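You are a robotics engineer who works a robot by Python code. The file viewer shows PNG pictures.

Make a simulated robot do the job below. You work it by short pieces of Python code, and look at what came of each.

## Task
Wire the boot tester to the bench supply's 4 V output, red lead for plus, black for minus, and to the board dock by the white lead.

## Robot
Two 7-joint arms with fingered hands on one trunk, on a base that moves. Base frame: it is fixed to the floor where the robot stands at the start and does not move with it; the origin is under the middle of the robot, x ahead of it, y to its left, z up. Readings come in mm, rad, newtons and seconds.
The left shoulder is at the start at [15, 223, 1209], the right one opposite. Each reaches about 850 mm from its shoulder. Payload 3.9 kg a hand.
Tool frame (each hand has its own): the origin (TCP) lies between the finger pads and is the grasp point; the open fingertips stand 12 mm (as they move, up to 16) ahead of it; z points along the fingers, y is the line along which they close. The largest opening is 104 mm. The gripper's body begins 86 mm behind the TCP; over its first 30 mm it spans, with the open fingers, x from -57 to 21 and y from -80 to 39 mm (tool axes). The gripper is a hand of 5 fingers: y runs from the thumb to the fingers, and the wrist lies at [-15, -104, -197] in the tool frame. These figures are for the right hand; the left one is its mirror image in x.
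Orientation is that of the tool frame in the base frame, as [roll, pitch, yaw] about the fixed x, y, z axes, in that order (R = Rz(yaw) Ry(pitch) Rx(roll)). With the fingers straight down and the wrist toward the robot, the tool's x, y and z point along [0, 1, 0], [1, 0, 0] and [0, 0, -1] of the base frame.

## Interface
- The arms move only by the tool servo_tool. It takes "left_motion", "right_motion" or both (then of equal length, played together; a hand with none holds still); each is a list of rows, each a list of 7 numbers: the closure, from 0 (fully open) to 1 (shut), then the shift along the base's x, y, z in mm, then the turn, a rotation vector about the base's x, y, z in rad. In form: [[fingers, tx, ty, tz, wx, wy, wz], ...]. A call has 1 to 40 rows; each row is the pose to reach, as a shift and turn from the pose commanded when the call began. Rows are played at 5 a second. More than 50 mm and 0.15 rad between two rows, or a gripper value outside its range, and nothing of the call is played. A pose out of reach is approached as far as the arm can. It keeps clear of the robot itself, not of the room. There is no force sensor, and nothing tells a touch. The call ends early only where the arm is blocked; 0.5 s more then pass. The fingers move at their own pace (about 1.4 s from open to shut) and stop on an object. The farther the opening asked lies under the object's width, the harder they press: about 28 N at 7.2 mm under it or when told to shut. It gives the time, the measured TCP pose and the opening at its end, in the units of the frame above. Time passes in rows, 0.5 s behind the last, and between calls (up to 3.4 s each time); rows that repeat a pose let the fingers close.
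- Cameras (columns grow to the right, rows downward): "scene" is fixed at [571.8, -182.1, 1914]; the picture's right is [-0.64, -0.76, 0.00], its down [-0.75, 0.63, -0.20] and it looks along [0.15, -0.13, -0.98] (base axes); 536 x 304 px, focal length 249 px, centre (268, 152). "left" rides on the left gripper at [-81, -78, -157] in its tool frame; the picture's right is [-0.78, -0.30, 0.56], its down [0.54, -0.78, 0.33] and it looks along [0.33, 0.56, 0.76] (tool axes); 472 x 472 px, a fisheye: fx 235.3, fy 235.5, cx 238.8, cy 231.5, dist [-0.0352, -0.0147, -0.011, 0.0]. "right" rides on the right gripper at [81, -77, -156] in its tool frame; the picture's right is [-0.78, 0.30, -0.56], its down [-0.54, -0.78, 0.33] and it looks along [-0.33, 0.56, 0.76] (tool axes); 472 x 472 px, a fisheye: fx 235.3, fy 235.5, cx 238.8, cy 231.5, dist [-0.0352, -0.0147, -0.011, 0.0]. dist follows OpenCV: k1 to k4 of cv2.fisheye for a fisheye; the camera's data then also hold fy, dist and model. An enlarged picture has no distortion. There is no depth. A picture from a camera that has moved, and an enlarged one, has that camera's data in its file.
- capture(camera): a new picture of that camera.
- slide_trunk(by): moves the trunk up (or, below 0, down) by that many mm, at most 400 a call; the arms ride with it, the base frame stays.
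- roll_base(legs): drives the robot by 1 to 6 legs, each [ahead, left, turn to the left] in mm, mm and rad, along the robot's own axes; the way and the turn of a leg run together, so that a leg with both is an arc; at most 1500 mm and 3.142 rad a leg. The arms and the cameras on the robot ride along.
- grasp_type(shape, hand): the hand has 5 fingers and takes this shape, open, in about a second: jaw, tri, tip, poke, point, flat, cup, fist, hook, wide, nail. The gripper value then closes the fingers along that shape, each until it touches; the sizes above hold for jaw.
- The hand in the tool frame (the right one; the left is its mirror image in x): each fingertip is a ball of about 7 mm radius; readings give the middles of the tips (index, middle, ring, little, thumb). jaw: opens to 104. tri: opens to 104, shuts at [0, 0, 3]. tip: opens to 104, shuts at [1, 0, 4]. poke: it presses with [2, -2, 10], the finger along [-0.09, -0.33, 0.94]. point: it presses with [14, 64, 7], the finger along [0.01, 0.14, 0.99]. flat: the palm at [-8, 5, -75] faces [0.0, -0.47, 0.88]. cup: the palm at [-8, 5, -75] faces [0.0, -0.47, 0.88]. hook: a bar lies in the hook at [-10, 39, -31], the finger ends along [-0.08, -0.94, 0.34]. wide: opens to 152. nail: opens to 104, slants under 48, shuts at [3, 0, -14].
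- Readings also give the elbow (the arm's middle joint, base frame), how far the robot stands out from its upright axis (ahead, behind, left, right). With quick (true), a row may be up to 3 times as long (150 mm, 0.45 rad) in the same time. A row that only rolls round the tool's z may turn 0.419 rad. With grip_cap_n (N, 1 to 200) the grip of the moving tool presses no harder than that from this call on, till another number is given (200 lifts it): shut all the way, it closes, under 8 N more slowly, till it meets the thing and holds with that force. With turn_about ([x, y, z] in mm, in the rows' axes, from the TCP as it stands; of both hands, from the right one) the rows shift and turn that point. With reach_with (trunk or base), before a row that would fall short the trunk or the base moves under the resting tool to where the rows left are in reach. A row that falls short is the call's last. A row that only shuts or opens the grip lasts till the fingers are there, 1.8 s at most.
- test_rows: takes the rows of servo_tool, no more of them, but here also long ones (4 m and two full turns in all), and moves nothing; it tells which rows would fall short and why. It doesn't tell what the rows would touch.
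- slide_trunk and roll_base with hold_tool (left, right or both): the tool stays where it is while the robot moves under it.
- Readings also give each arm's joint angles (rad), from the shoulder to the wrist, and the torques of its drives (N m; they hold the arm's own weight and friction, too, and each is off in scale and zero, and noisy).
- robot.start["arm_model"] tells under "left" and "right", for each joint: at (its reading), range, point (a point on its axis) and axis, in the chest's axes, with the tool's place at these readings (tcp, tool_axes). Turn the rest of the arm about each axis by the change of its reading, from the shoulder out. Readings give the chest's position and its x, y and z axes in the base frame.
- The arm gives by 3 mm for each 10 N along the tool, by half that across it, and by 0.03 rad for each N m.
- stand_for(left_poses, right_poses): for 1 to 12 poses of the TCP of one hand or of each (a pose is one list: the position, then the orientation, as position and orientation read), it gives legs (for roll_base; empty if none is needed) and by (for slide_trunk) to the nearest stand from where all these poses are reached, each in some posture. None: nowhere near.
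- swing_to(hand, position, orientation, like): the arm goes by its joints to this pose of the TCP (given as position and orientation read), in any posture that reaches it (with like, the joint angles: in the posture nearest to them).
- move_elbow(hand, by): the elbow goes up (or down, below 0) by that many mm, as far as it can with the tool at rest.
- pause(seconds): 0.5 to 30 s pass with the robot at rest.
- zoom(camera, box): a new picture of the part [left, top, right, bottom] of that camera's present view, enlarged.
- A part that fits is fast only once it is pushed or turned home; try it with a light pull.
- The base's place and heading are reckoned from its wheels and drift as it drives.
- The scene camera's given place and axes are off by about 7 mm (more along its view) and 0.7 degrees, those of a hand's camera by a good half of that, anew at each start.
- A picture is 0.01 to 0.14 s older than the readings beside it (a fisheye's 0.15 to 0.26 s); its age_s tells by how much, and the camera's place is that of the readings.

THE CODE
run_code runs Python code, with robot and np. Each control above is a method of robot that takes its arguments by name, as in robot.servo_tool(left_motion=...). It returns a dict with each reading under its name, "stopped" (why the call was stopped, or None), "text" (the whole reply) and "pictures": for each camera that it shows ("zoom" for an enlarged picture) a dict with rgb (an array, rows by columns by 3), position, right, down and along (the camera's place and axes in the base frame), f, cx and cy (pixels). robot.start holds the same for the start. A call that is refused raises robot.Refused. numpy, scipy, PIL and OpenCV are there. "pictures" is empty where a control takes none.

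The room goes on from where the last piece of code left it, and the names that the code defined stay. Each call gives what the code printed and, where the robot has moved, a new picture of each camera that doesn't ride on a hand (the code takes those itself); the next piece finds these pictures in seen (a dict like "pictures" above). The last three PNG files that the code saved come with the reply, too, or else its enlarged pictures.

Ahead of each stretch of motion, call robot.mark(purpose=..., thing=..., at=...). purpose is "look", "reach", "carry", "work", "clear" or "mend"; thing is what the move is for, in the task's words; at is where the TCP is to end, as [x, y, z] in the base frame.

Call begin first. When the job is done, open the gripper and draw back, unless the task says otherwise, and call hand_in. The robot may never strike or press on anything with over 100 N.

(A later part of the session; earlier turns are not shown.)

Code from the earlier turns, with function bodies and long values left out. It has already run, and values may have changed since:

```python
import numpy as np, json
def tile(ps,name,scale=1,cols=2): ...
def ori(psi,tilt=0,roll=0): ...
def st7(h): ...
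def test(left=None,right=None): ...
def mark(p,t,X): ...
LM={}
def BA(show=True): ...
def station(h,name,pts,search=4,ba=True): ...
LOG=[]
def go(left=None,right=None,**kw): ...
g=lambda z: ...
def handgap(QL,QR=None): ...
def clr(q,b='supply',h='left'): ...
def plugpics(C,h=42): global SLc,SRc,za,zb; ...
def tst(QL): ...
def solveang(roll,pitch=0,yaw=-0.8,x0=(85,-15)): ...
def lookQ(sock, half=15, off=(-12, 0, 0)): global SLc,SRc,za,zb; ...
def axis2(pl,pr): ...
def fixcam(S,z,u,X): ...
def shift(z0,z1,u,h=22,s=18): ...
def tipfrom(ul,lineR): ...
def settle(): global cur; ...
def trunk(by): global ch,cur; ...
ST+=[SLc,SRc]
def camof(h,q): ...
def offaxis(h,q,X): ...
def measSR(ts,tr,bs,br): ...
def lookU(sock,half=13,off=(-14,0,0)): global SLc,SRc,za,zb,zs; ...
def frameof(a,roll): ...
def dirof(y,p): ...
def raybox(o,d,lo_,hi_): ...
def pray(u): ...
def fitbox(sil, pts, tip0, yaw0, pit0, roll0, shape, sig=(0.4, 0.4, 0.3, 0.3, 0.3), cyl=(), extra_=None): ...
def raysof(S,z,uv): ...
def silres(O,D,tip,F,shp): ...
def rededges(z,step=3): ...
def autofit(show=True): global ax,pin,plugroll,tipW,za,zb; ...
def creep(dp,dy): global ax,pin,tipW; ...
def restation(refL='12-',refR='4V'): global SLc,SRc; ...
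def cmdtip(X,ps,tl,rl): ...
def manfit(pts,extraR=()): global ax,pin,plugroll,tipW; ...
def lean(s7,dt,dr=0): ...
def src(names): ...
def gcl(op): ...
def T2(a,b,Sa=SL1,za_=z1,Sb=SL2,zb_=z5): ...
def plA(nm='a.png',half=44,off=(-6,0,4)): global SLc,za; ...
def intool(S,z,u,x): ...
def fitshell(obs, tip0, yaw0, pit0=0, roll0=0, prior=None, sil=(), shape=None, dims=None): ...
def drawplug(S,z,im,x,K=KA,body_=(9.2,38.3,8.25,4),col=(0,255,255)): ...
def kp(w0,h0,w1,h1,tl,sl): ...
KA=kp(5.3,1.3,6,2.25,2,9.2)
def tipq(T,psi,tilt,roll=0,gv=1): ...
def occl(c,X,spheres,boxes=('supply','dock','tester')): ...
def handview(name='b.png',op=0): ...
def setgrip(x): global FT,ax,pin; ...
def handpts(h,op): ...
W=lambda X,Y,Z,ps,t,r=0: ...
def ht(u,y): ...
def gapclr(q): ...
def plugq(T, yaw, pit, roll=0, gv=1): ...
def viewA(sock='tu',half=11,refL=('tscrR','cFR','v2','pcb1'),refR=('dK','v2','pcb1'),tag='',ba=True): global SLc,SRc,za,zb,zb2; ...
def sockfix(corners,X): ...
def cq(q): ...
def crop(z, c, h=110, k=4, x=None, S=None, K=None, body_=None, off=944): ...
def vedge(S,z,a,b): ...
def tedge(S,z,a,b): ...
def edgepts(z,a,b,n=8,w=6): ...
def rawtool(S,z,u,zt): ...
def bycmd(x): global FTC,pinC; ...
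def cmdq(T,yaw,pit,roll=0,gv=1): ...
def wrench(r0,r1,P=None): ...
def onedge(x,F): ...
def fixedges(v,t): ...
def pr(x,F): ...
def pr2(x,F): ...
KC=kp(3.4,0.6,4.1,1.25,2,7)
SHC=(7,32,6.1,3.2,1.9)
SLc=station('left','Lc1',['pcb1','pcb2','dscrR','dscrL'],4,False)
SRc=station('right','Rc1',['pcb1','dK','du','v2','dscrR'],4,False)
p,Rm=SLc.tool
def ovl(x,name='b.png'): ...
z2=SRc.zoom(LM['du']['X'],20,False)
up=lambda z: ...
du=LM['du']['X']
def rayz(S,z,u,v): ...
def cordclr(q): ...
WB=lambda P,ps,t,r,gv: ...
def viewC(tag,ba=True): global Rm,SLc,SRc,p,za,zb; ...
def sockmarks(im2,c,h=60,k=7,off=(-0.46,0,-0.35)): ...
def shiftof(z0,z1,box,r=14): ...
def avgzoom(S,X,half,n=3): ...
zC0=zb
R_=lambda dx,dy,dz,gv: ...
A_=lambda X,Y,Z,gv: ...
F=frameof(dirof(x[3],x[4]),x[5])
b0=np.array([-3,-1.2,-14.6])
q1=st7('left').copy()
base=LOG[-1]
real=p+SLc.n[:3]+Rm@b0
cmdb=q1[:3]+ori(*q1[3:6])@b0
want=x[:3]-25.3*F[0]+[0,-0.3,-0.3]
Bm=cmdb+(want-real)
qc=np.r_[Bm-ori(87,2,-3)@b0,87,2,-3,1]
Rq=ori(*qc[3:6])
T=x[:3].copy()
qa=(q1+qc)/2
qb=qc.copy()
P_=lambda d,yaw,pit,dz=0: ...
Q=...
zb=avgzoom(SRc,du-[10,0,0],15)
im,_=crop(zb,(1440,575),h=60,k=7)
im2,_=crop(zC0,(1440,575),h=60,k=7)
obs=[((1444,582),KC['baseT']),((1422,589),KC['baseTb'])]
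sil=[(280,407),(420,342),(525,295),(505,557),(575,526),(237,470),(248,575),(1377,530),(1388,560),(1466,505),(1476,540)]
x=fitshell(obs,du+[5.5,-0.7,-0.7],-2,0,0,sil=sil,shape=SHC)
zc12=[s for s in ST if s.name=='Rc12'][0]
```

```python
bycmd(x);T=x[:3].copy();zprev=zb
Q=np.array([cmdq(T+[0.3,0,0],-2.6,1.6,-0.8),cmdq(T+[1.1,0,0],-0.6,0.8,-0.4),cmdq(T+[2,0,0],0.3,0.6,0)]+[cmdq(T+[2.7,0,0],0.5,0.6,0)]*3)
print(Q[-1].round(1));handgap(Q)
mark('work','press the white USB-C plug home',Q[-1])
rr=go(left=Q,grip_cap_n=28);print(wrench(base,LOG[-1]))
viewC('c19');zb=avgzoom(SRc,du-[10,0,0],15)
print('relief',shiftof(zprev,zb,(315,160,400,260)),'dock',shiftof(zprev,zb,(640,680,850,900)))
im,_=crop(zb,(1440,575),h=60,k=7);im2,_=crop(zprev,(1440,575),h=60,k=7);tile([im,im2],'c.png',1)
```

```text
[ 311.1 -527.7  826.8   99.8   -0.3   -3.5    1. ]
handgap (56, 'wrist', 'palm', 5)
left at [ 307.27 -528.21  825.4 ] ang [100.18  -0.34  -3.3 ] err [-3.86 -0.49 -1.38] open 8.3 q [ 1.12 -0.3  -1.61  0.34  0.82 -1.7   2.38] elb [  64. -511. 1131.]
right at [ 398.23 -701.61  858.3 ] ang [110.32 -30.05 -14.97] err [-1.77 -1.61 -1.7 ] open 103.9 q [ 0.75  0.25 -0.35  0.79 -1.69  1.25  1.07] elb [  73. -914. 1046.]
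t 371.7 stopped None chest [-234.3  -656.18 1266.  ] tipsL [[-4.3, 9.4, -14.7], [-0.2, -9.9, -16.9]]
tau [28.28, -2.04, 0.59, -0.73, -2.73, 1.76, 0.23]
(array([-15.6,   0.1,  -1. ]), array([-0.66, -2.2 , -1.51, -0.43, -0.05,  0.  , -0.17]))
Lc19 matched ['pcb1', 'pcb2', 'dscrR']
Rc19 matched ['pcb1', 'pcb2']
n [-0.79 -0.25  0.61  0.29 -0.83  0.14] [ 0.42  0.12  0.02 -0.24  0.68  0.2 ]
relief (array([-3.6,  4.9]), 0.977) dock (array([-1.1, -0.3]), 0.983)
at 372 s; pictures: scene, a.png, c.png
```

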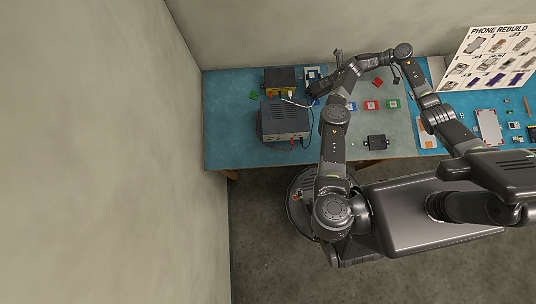

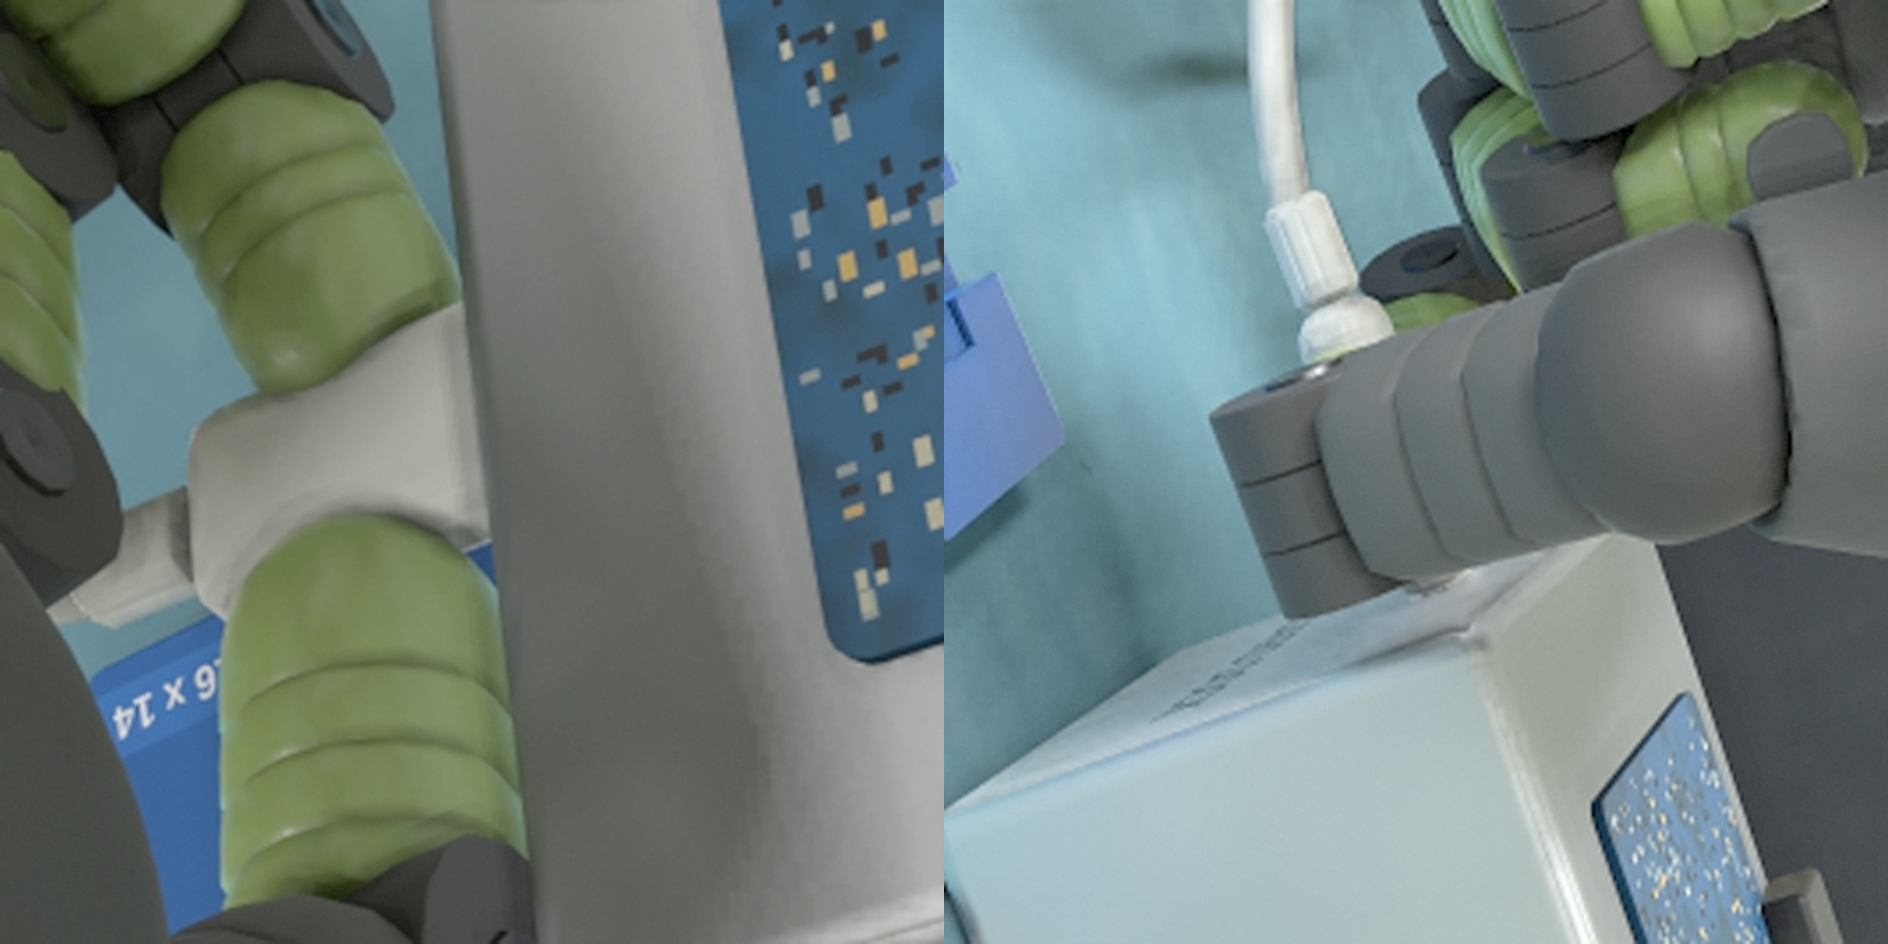

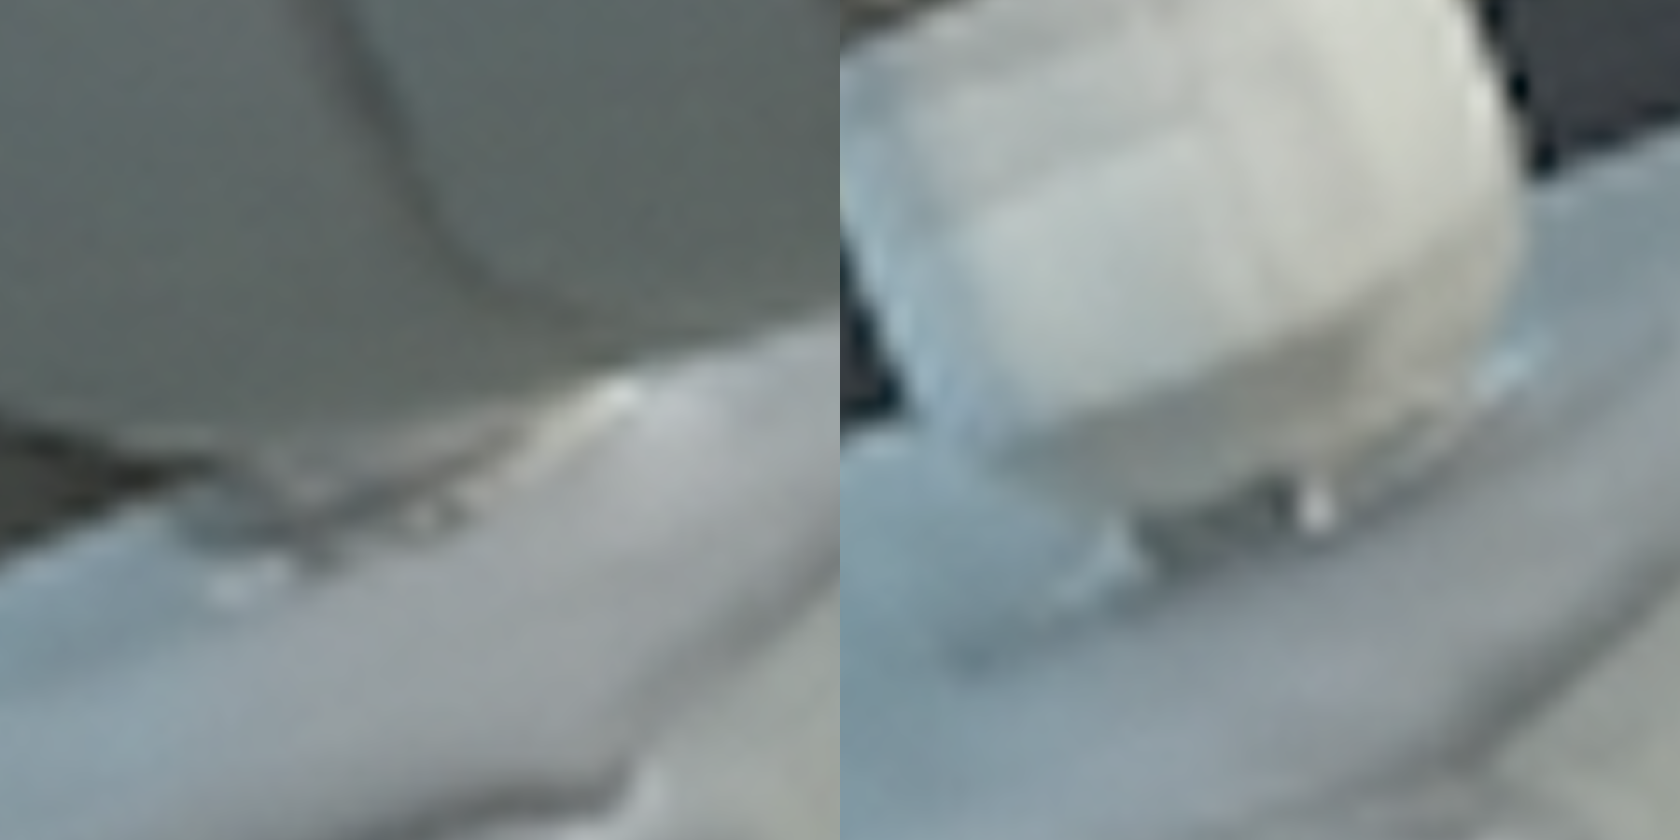

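```python
q1=st7('left').copy();zprev=zb
R_=lambda dx,dy,dz,gv,dps=0,dt=0:np.r_[q1[:3]+[dx,dy,dz],q1[3]+dps,q1[4]+dt,q1[5],gv]
Qa=np.array([R_(-2.2,0,-0.2,1),R_(-4.6,0,-0.4,1),R_(-5.6,0,-0.4,0.9),R_(-6.5,0.2,-0.2,0.78),R_(-8,0.6,2,0.75,-1.5)])
Qb=np.array([R_(-11,1.2,9,0.74,-4),R_(-14,1.8,21,0.74,-7),R_(-17,2,36,0.74,-9),R_(-19,2,48,0.74,-10),R_(-20,2,53,0.74,-10),R_(-20,2,53,0.74,-10)])
Q=np.r_[Qa,Qb]
for q in Q:print(q.round(1),cordclr(q),clr(q,'dock'),clr(q))
handgap(Q);test(Q)
```

```text
[ 308.9 -527.7  826.6   99.8   -0.3   -3.5    1. ]    7 rDIP  -1 tIP     31 rPIP  
[ 306.5 -527.7  826.4   99.8   -0.3   -3.5    1. ]    7 rDIP   1 tIP     29 rPIP  
[ 305.5 -527.7  826.4   99.8   -0.3   -3.5    0.9]    7 rDIP   1 tIP     29 rPIP  
[ 304.6 -527.5  826.6   99.8   -0.3   -3.5    0.8]    7 mDIP   2 tIP     28 rPIP  
[ 303.1 -527.1  828.8   98.3   -0.3   -3.5    0.8]    8 mDIP   5 tIP     27 rPIP  
[ 300.1 -526.5  835.8   95.8   -0.3   -3.5    0.7]   13 mDIP  10 tIP     24 rPIP  
[ 297.1 -525.9  847.8   92.8   -0.3   -3.5    0.7]   21 lPIP  15 tIP     21 rPIP  
[ 294.1 -525.7  862.8   90.8   -0.3   -3.5    0.7]   28 lPIP  25 tIP     19 rPIP  
[ 292.1 -525.7  874.8   89.8   -0.3   -3.5    0.7]   34 lPIP  35 tIP     18 rPIP  
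[ 291.1 -525.7  879.8   89.8   -0.3   -3.5    0.7]   36 lPIP  39 tIP     17 rPIP  
[ 291.1 -525.7  879.8   89.8   -0.3   -3.5    0.7]   36 lPIP  39 tIP     17 rPIP  
handgap (56, 'wrist', 'palm', 0)
every row is in reach
left fingertips at the last pose, as now bent (base frame): [[807.0, -654.0, 895.0], [787.0, -658.0, 937.0], [773.0, -650.0, 944.0], [762.0, -645.0, 949.0], [792.0, -667.0, 896.0]]
at 372 s; pictures: scene
```

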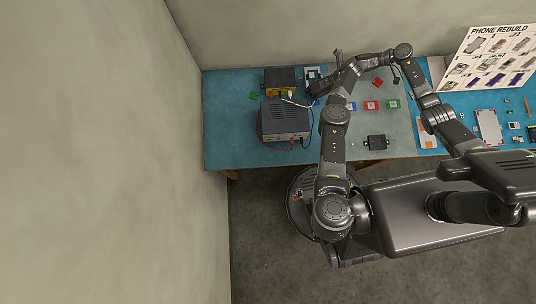

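```python
mark('clear','white USB-C plug',Q[-1])
rr=go(left=Q,grip_cap_n=28)
SLc=station('left','Lc20',['pcb1','pcb2','dscrR','dscrL','tscrR'],4,False);SRc=station('right','Rc20',['pcb1','pcb2','dK','dscrR'],4,False);BA(False)
zb=avgzoom(SRc,du-[10,0,0],15);za=SLc.zoom(du-[15,0,0],30,False)
tile([up(za),up(zb)],'a.png',1)
print('relief',shiftof(zprev,zb,(315,160,400,260),r=30),'dock',shiftof(zprev,zb,(640,680,850,900)))
im,_=crop(zb,(1440,575),h=60,k=7);im2,_=crop(zb,(1645,415),h=60,k=7);tile([im,im2],'c.png',1)
l=robot.capture(camera='left')['pictures']['left'];zA=SLc.zoom(LM['tu']['X']-[15,-30,0],45,False);tile([up(l),up(zA)],'b.png',1)
```

```text
left at [ 289.48 -523.83  879.2 ] ang [90.   -0.57 -3.59] err [-1.65  1.88 -0.58] open 26.7 q [ 1.21 -0.02 -1.63  1.01  0.86 -1.91  2.5 ] elb [  85. -415. 1149.]
right at [ 400.77 -702.35  858.  ] ang [110.32 -30.07 -15.07] err [ 0.77 -2.35 -2.  ] open 103.9 q [ 0.75  0.25 -0.35  0.81 -1.7   1.25  1.07] elb [  70. -918. 1045.]
t 374.6 stopped None chest [-231.98 -654.96 1265.9 ] tipsL [[-2.0, 21.1, -14.0], [-2.7, -20.9, -15.5]]
tau [22.25, 0.05, 4.24, -0.64, -0.4, -0.85, -0.11]
Lc20 matched ['pcb1', 'pcb2', 'tscrR', 'dscrR']
Rc20 matched ['pcb1', 'pcb2']
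relief (array([17.1, -6.5]), 0.91) dock (array([0.6, 2.3]), 0.972)
at 375 s; pictures: scene, a.png, c.png, b.png
```

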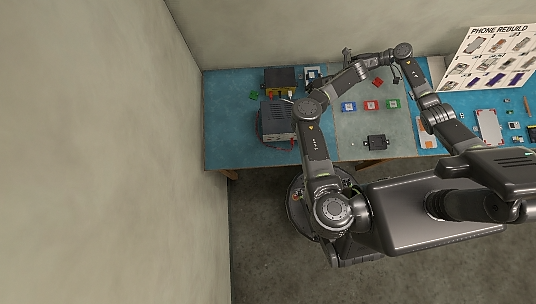

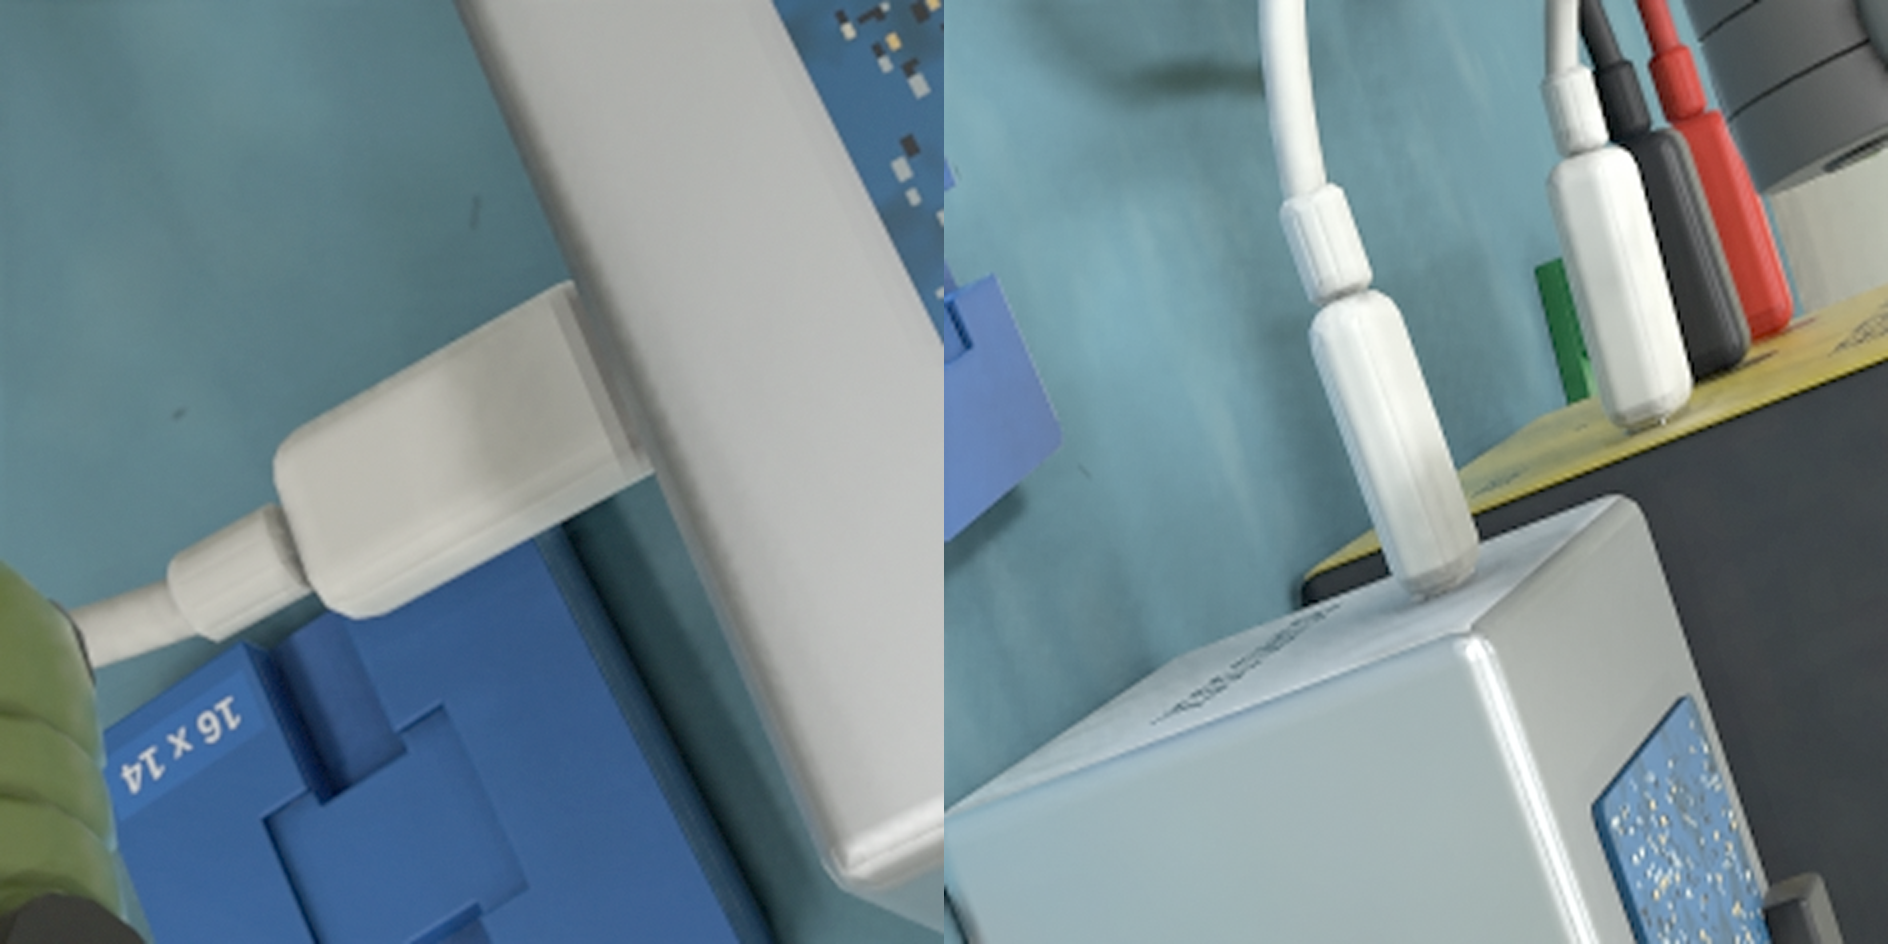

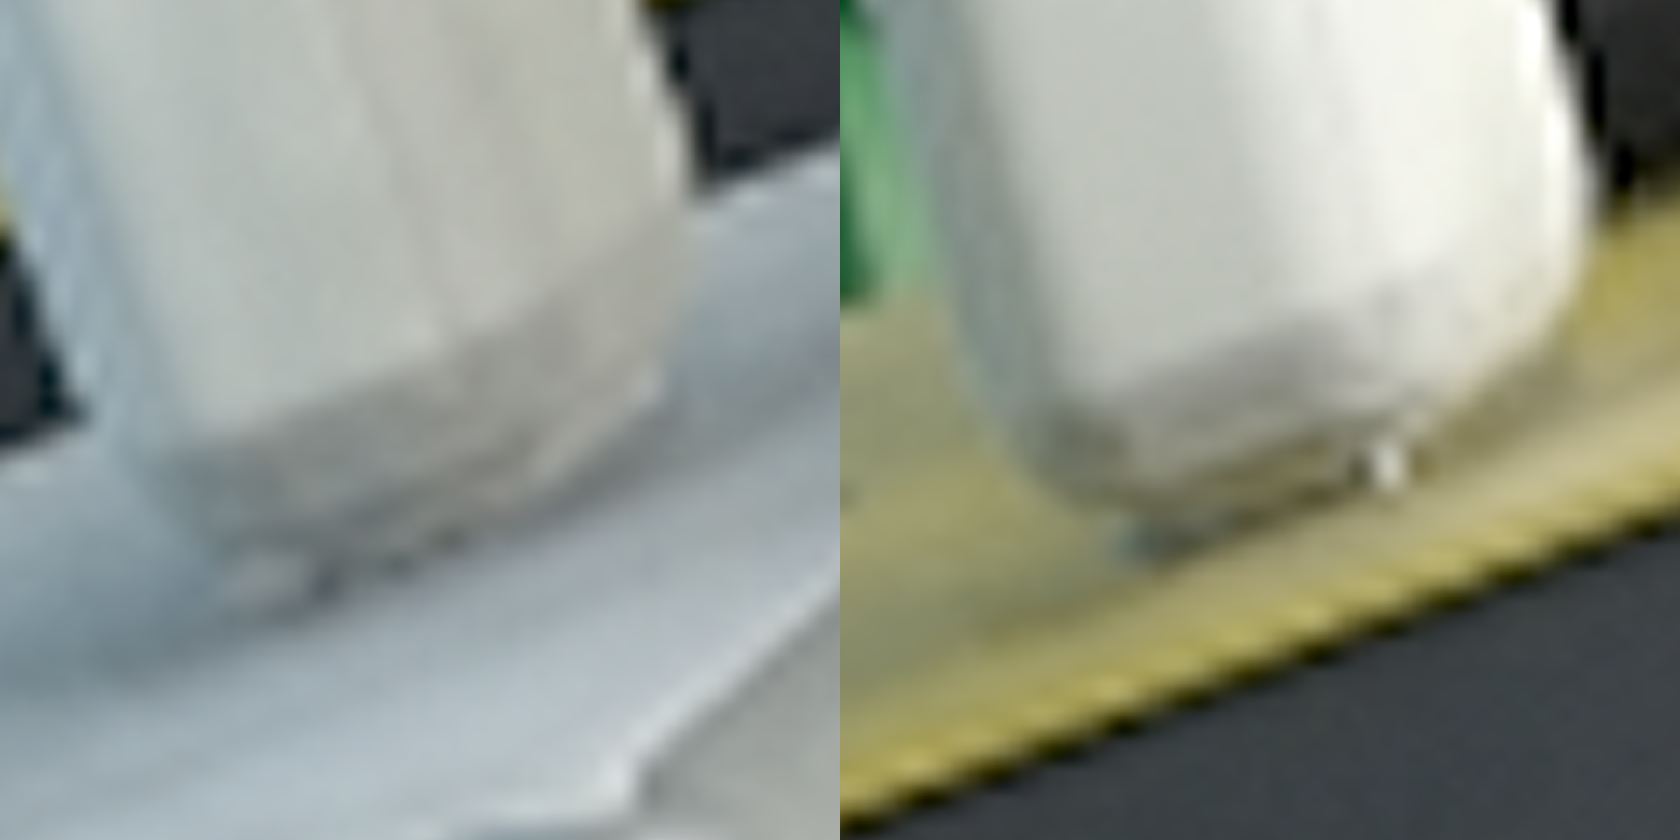

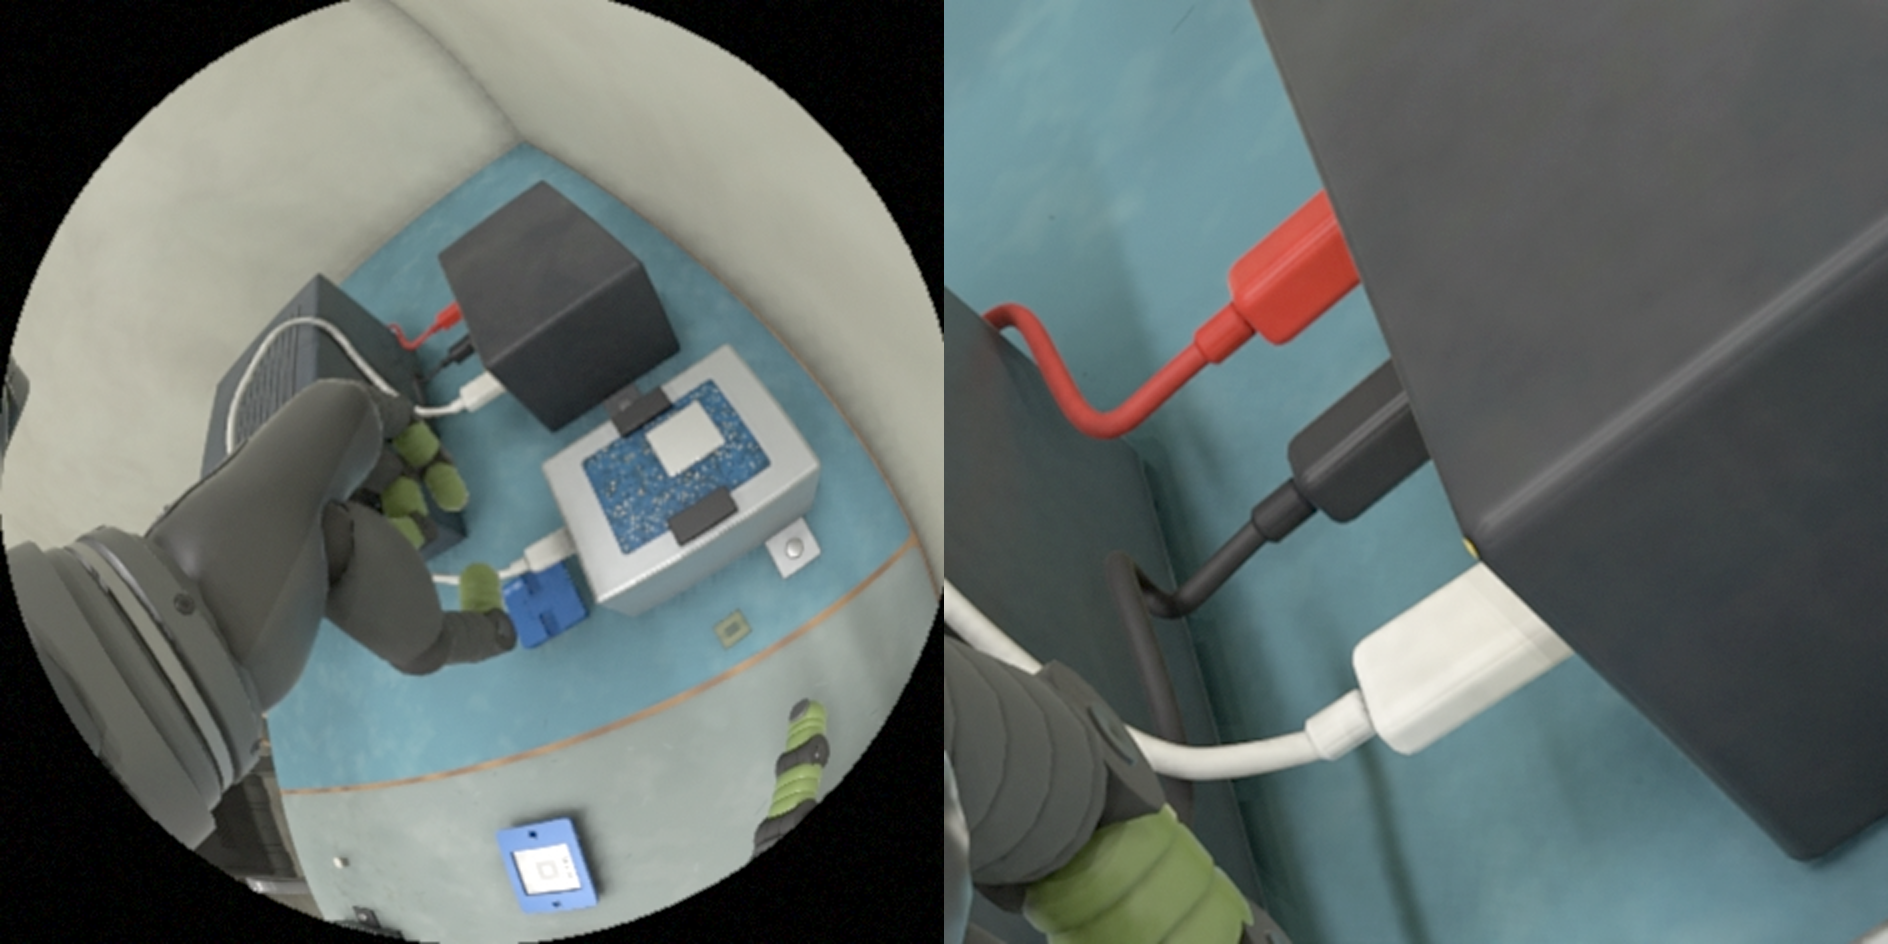

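```python
z2n=avgzoom(SRc,du,20)
tile([up(z2),up(z2n)],'a.png',1)
print('A body',shiftof(z2,z2n,(565,30,700,110)),'A front',shiftof(z2,z2n,(620,250,720,320)),'tester text',shiftof(z2,z2n,(830,170,925,280)),'tester corner',shiftof(z2,z2n,(310,420,440,500)))
tuX=LM['tu']['X'];print(tuX)
za=avgzoom(SLc,tuX-[20,0,0],22);zb=avgzoom(SRc,tuX-[18,0,0],12)
tile([up(za),up(zb)],'b.png',1);print(KA)
```

```text
A body (array([-10.4,  -3. ]), 0.994) A front (array([-9.3, -3.4]), 0.986) tester text (array([-8.9, -3.2]), 0.99) tester corner (array([-14. ,  -0.8]), 0.717)
[ 325.83 -415.28  840.94]
{'tipI': (0, 5.3, 1.3), 'tapI': (-2, 6, 2.25), 'baseI': (-9.2, 6, 2.25), 'tipIb': (0, 5.3, -1.3), 'tapIb': (-2, 6, -2.25), 'baseIb': (-9.2, 6, -2.25), 'tipT': (0, -5.3, 1.3), 'tapT': (-2, -6, 2.25), 'baseT': (-9.2, -6, 2.25), 'tipTb': (0, -5.3, -1.3), 'tapTb': (-2, -6, -2.25), 'baseTb': (-9.2, -6, -2.25), 'tipL': (0, 5.3, 1.3), 'tapL': (-2, 6, 2.25), 'tapR': (-2, -6, 2.25), 'baseR': (-9.2, -6, 2.25)}
at 375 s; pictures: a.png, b.png
```

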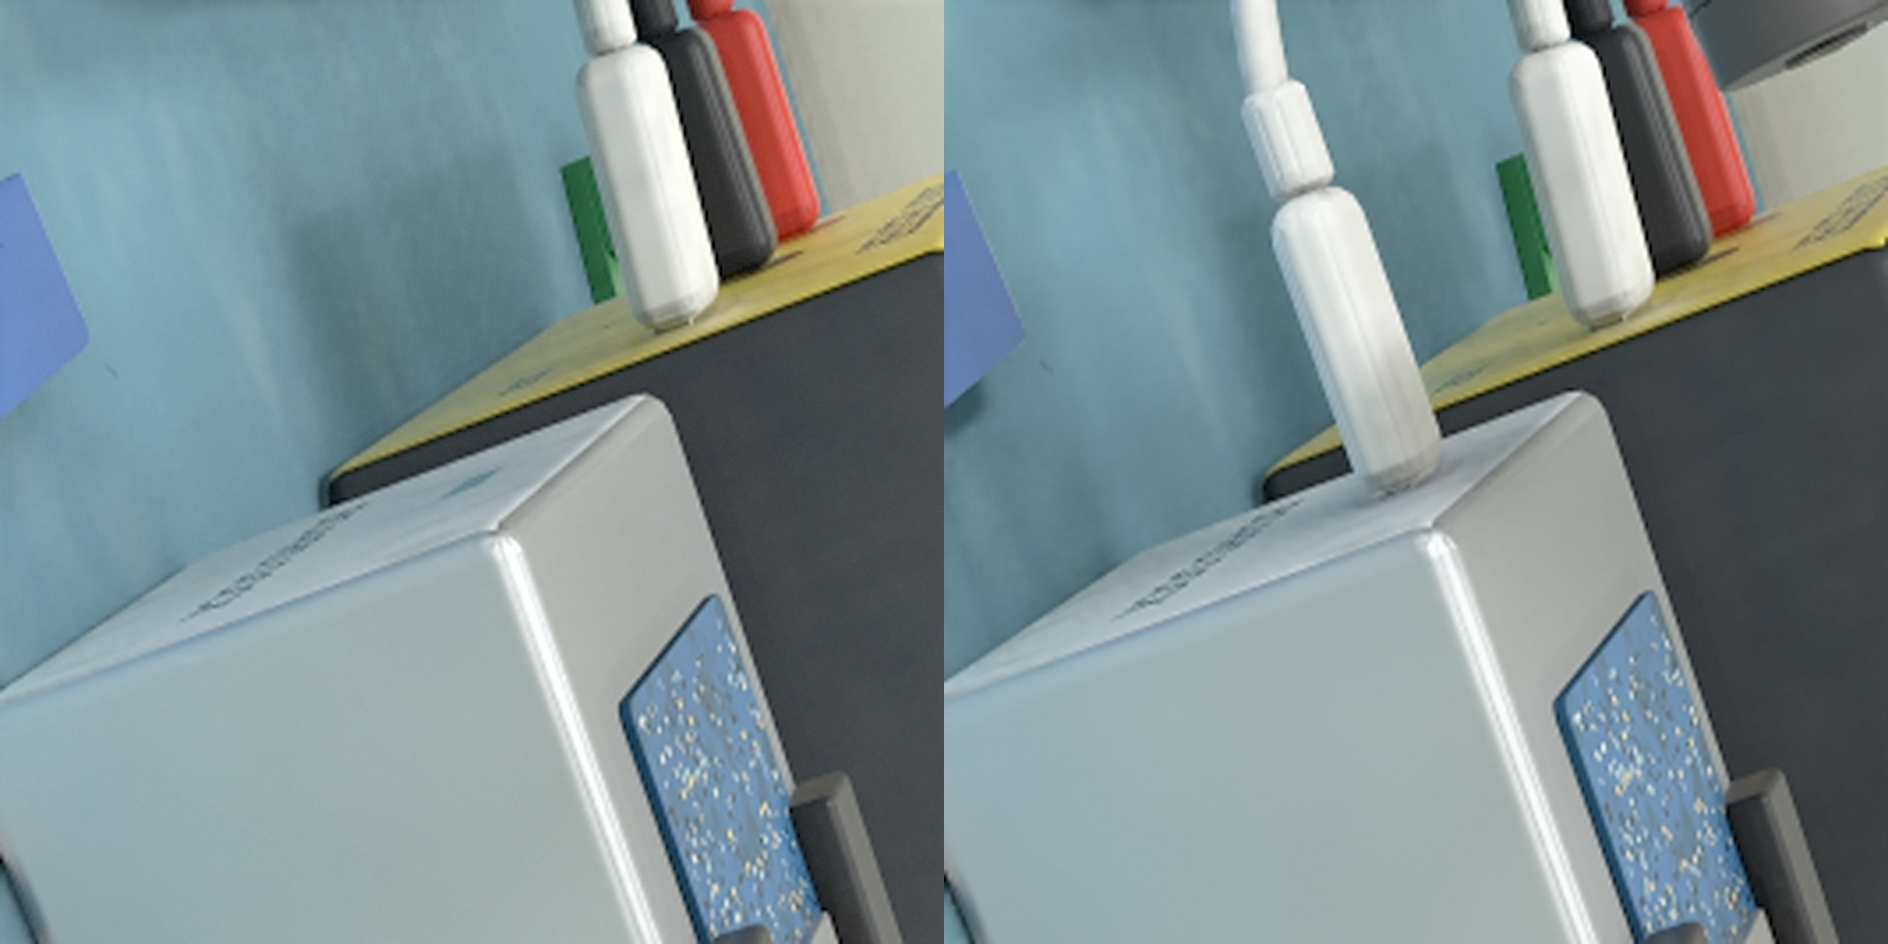

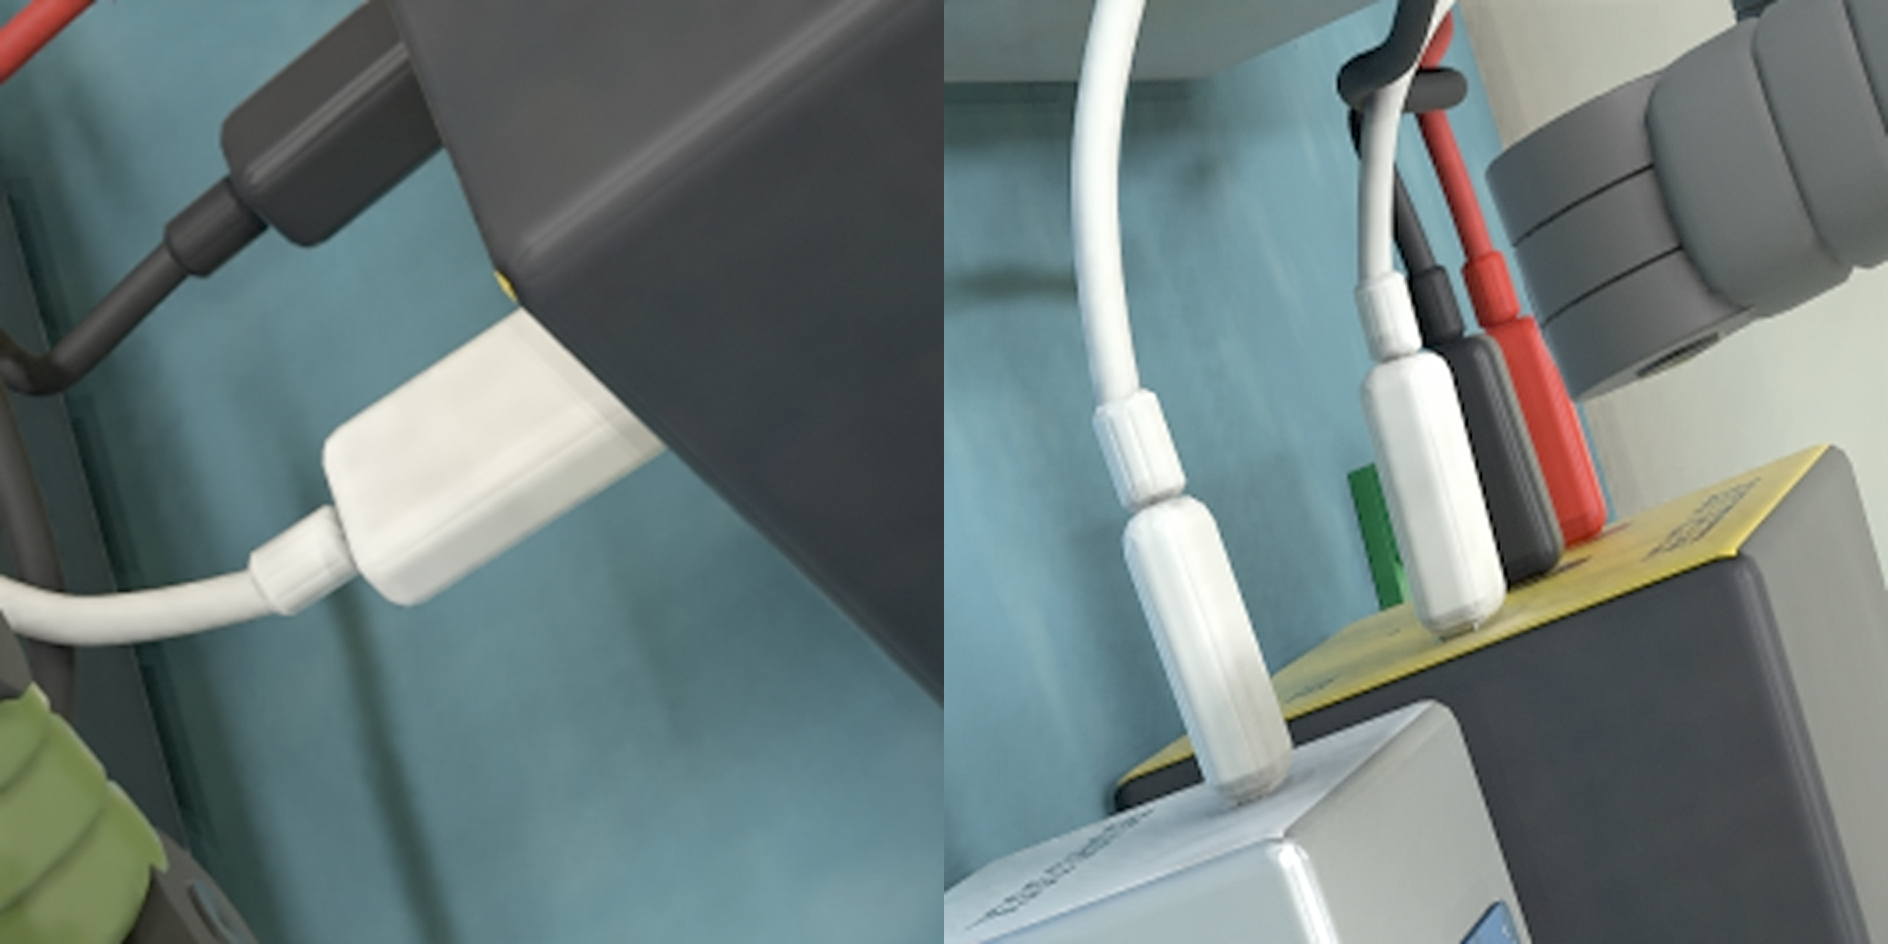

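```python
print(SHA if 'SHA' in globals() else None)
sh=globals().get('SHA',(9.2,38.3,8.25,4,2.2))
sil=[(350,425),(430,370),(505,320),(440,590),(540,525),(645,456),(326,480),(360,570),(1366,420),(1390,505),(1415,592),(1455,385),(1480,485),(1502,572),(1400,356),(1488,619)]
xa=fitshell([],tuX+[8.5,0,0],-2,-3,0,sil=sil,shape=sh);print(xa[:3]-tuX)
tile([drawplug(SLc,za,up(za),xa,KA,sh[:4]),drawplug(SRc,zb,up(zb),xa,KA,sh[:4])],'b.png',1)
zt=avgzoom(SRc,tuX-[2,0,0],8,8);zu=avgzoom(SRc,LM['du']['X']-[2,0,0],8,8)
im,_=crop(zt,(944+472,472),h=70,k=6);im2,_=crop(zu,(944+472,472),h=70,k=6);tile([im,im2],'c.png',1)
for X_,z_ in((tuX,zt),(LM['du']['X'],zu)):
    u=SRc.px(z_,np.array([X_,X_+[1,0,0],X_+[0,1,0],X_+[0,0,1]]))*12;print(u[1:]-u[0],z_['f'])
```

```text
None
tip [ 333.89 -414.78  841.05] +- [0.13 0.49 0.29] ypr [ 1.  -4.   1.3] +- [1.1 0.7 0.8] cost 7.2
[8.06 0.5  0.11]
[[ 16.89  50.48]
 [  8.11  -7.58]
 [ 46.8  -17.76]] 1760.8
[[ 23.52  64.53]
 [ 13.78 -12.39]
 [ 59.69 -22.15]] 1760.8
at 375 s; pictures: b.png, c.png
```

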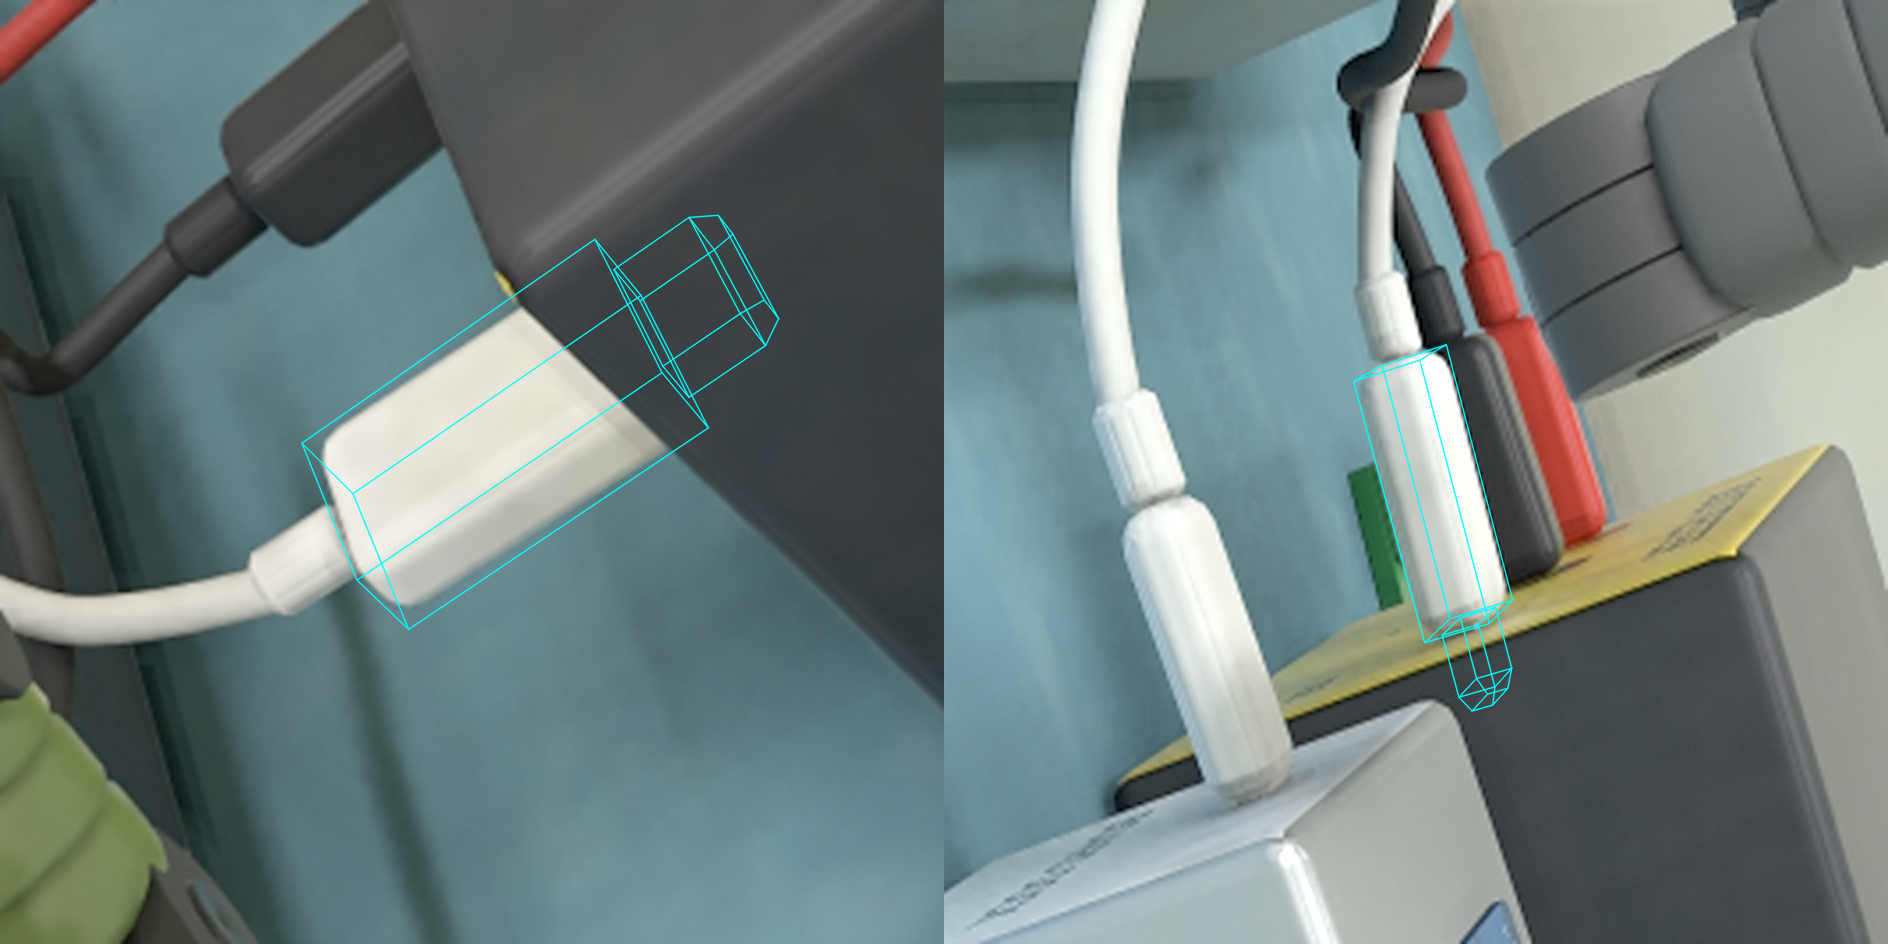

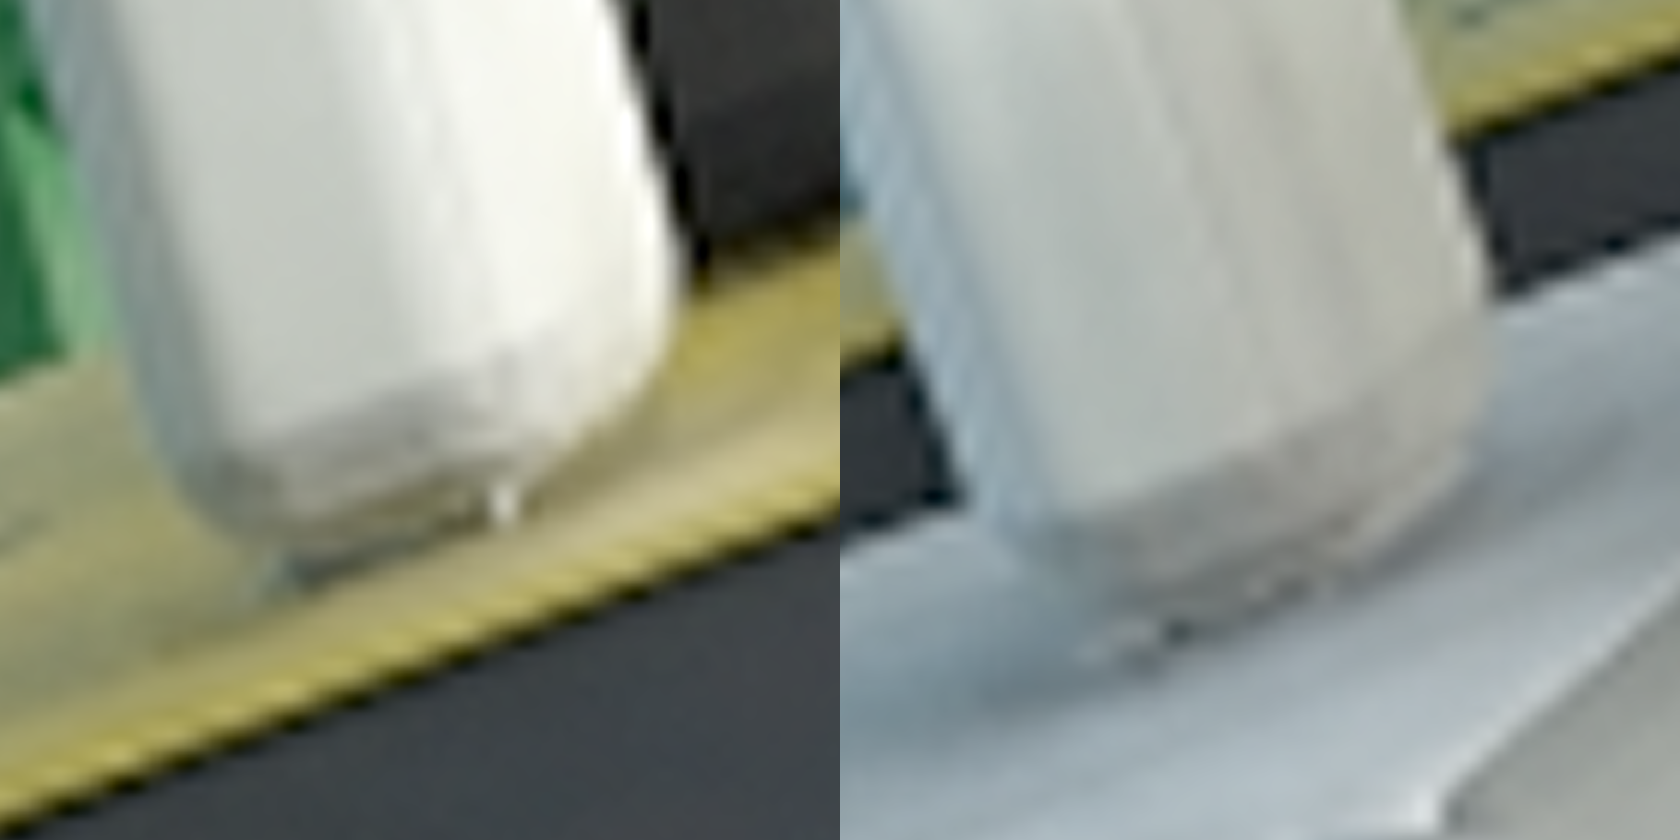

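```python
zb=avgzoom(SRc,du-[10,0,0],15);za=avgzoom(SLc,du-[15,0,0],30)
sil=[(310,420),(430,356),(545,292),(420,600),(540,533),(645,472),(277,490),(305,570),(1314,360),(1350,465),(1388,565),(1408,335),(1440,430),(1470,520),(1345,299)]
xc=fitshell([],du+[5.8,-0.7,-0.7],-1,0,0,sil=sil,shape=SHC);print(xc[:3]-LM['du']['X']);ovl(xc)
print([(s.name,len(s.tiles)) for s in ST if s.cam=='right'][-45:])
s=[s for s in ST if s.cam=='right'][-25];print(type(s.tiles),type(s.tiles[0]) if len(s.tiles) else None)
```

```text
tip [ 329.65 -528.38  840.88] +- [0.14 0.33 0.31] ypr [-0.4 -0.8  0.6] +- [1.  0.9 1.3] cost 3.2
[ 6.14 -0.06 -0.42]
[('R18', 3), ('R19', 3), ('R20', 2), ('R21', 2), ('R23', 3), ('R24', 3), ('R25', 3), ('R26', 3), ('R27', 3), ('R28', 2), ('R29', 2), ('Rb3', 5), ('R40', 2), ('R42', 6), ('R43', 4), ('Rw2', 5), ('Rw5', 4), ('Rw6', 3), ('Rw7', 3), ('Rw8', 3), ('Rw9', 3), ('Rw10', 3), ('Rw11', 3), ('Rw12', 3), ('Rw13', 3), ('Rc1', 4), ('Rc2', 3), ('Rc3', 3), ('Rc4', 3), ('Rc5', 3), ('Rc6', 3), ('Rc7', 3), ('Rc8', 3), ('Rc9', 3), ('Rc10', 3), ('Rc11', 3), ('Rc12', 3), ('Rc13', 3), ('Rc14', 3), ('Rc15', 3), ('Rc16', 3), ('Rc17', 3), ('Rc18', 3), ('Rc19', 3), ('Rc20', 3)]
<class 'list'> <class 'dict'>
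at 375 s; pictures: b.png
```

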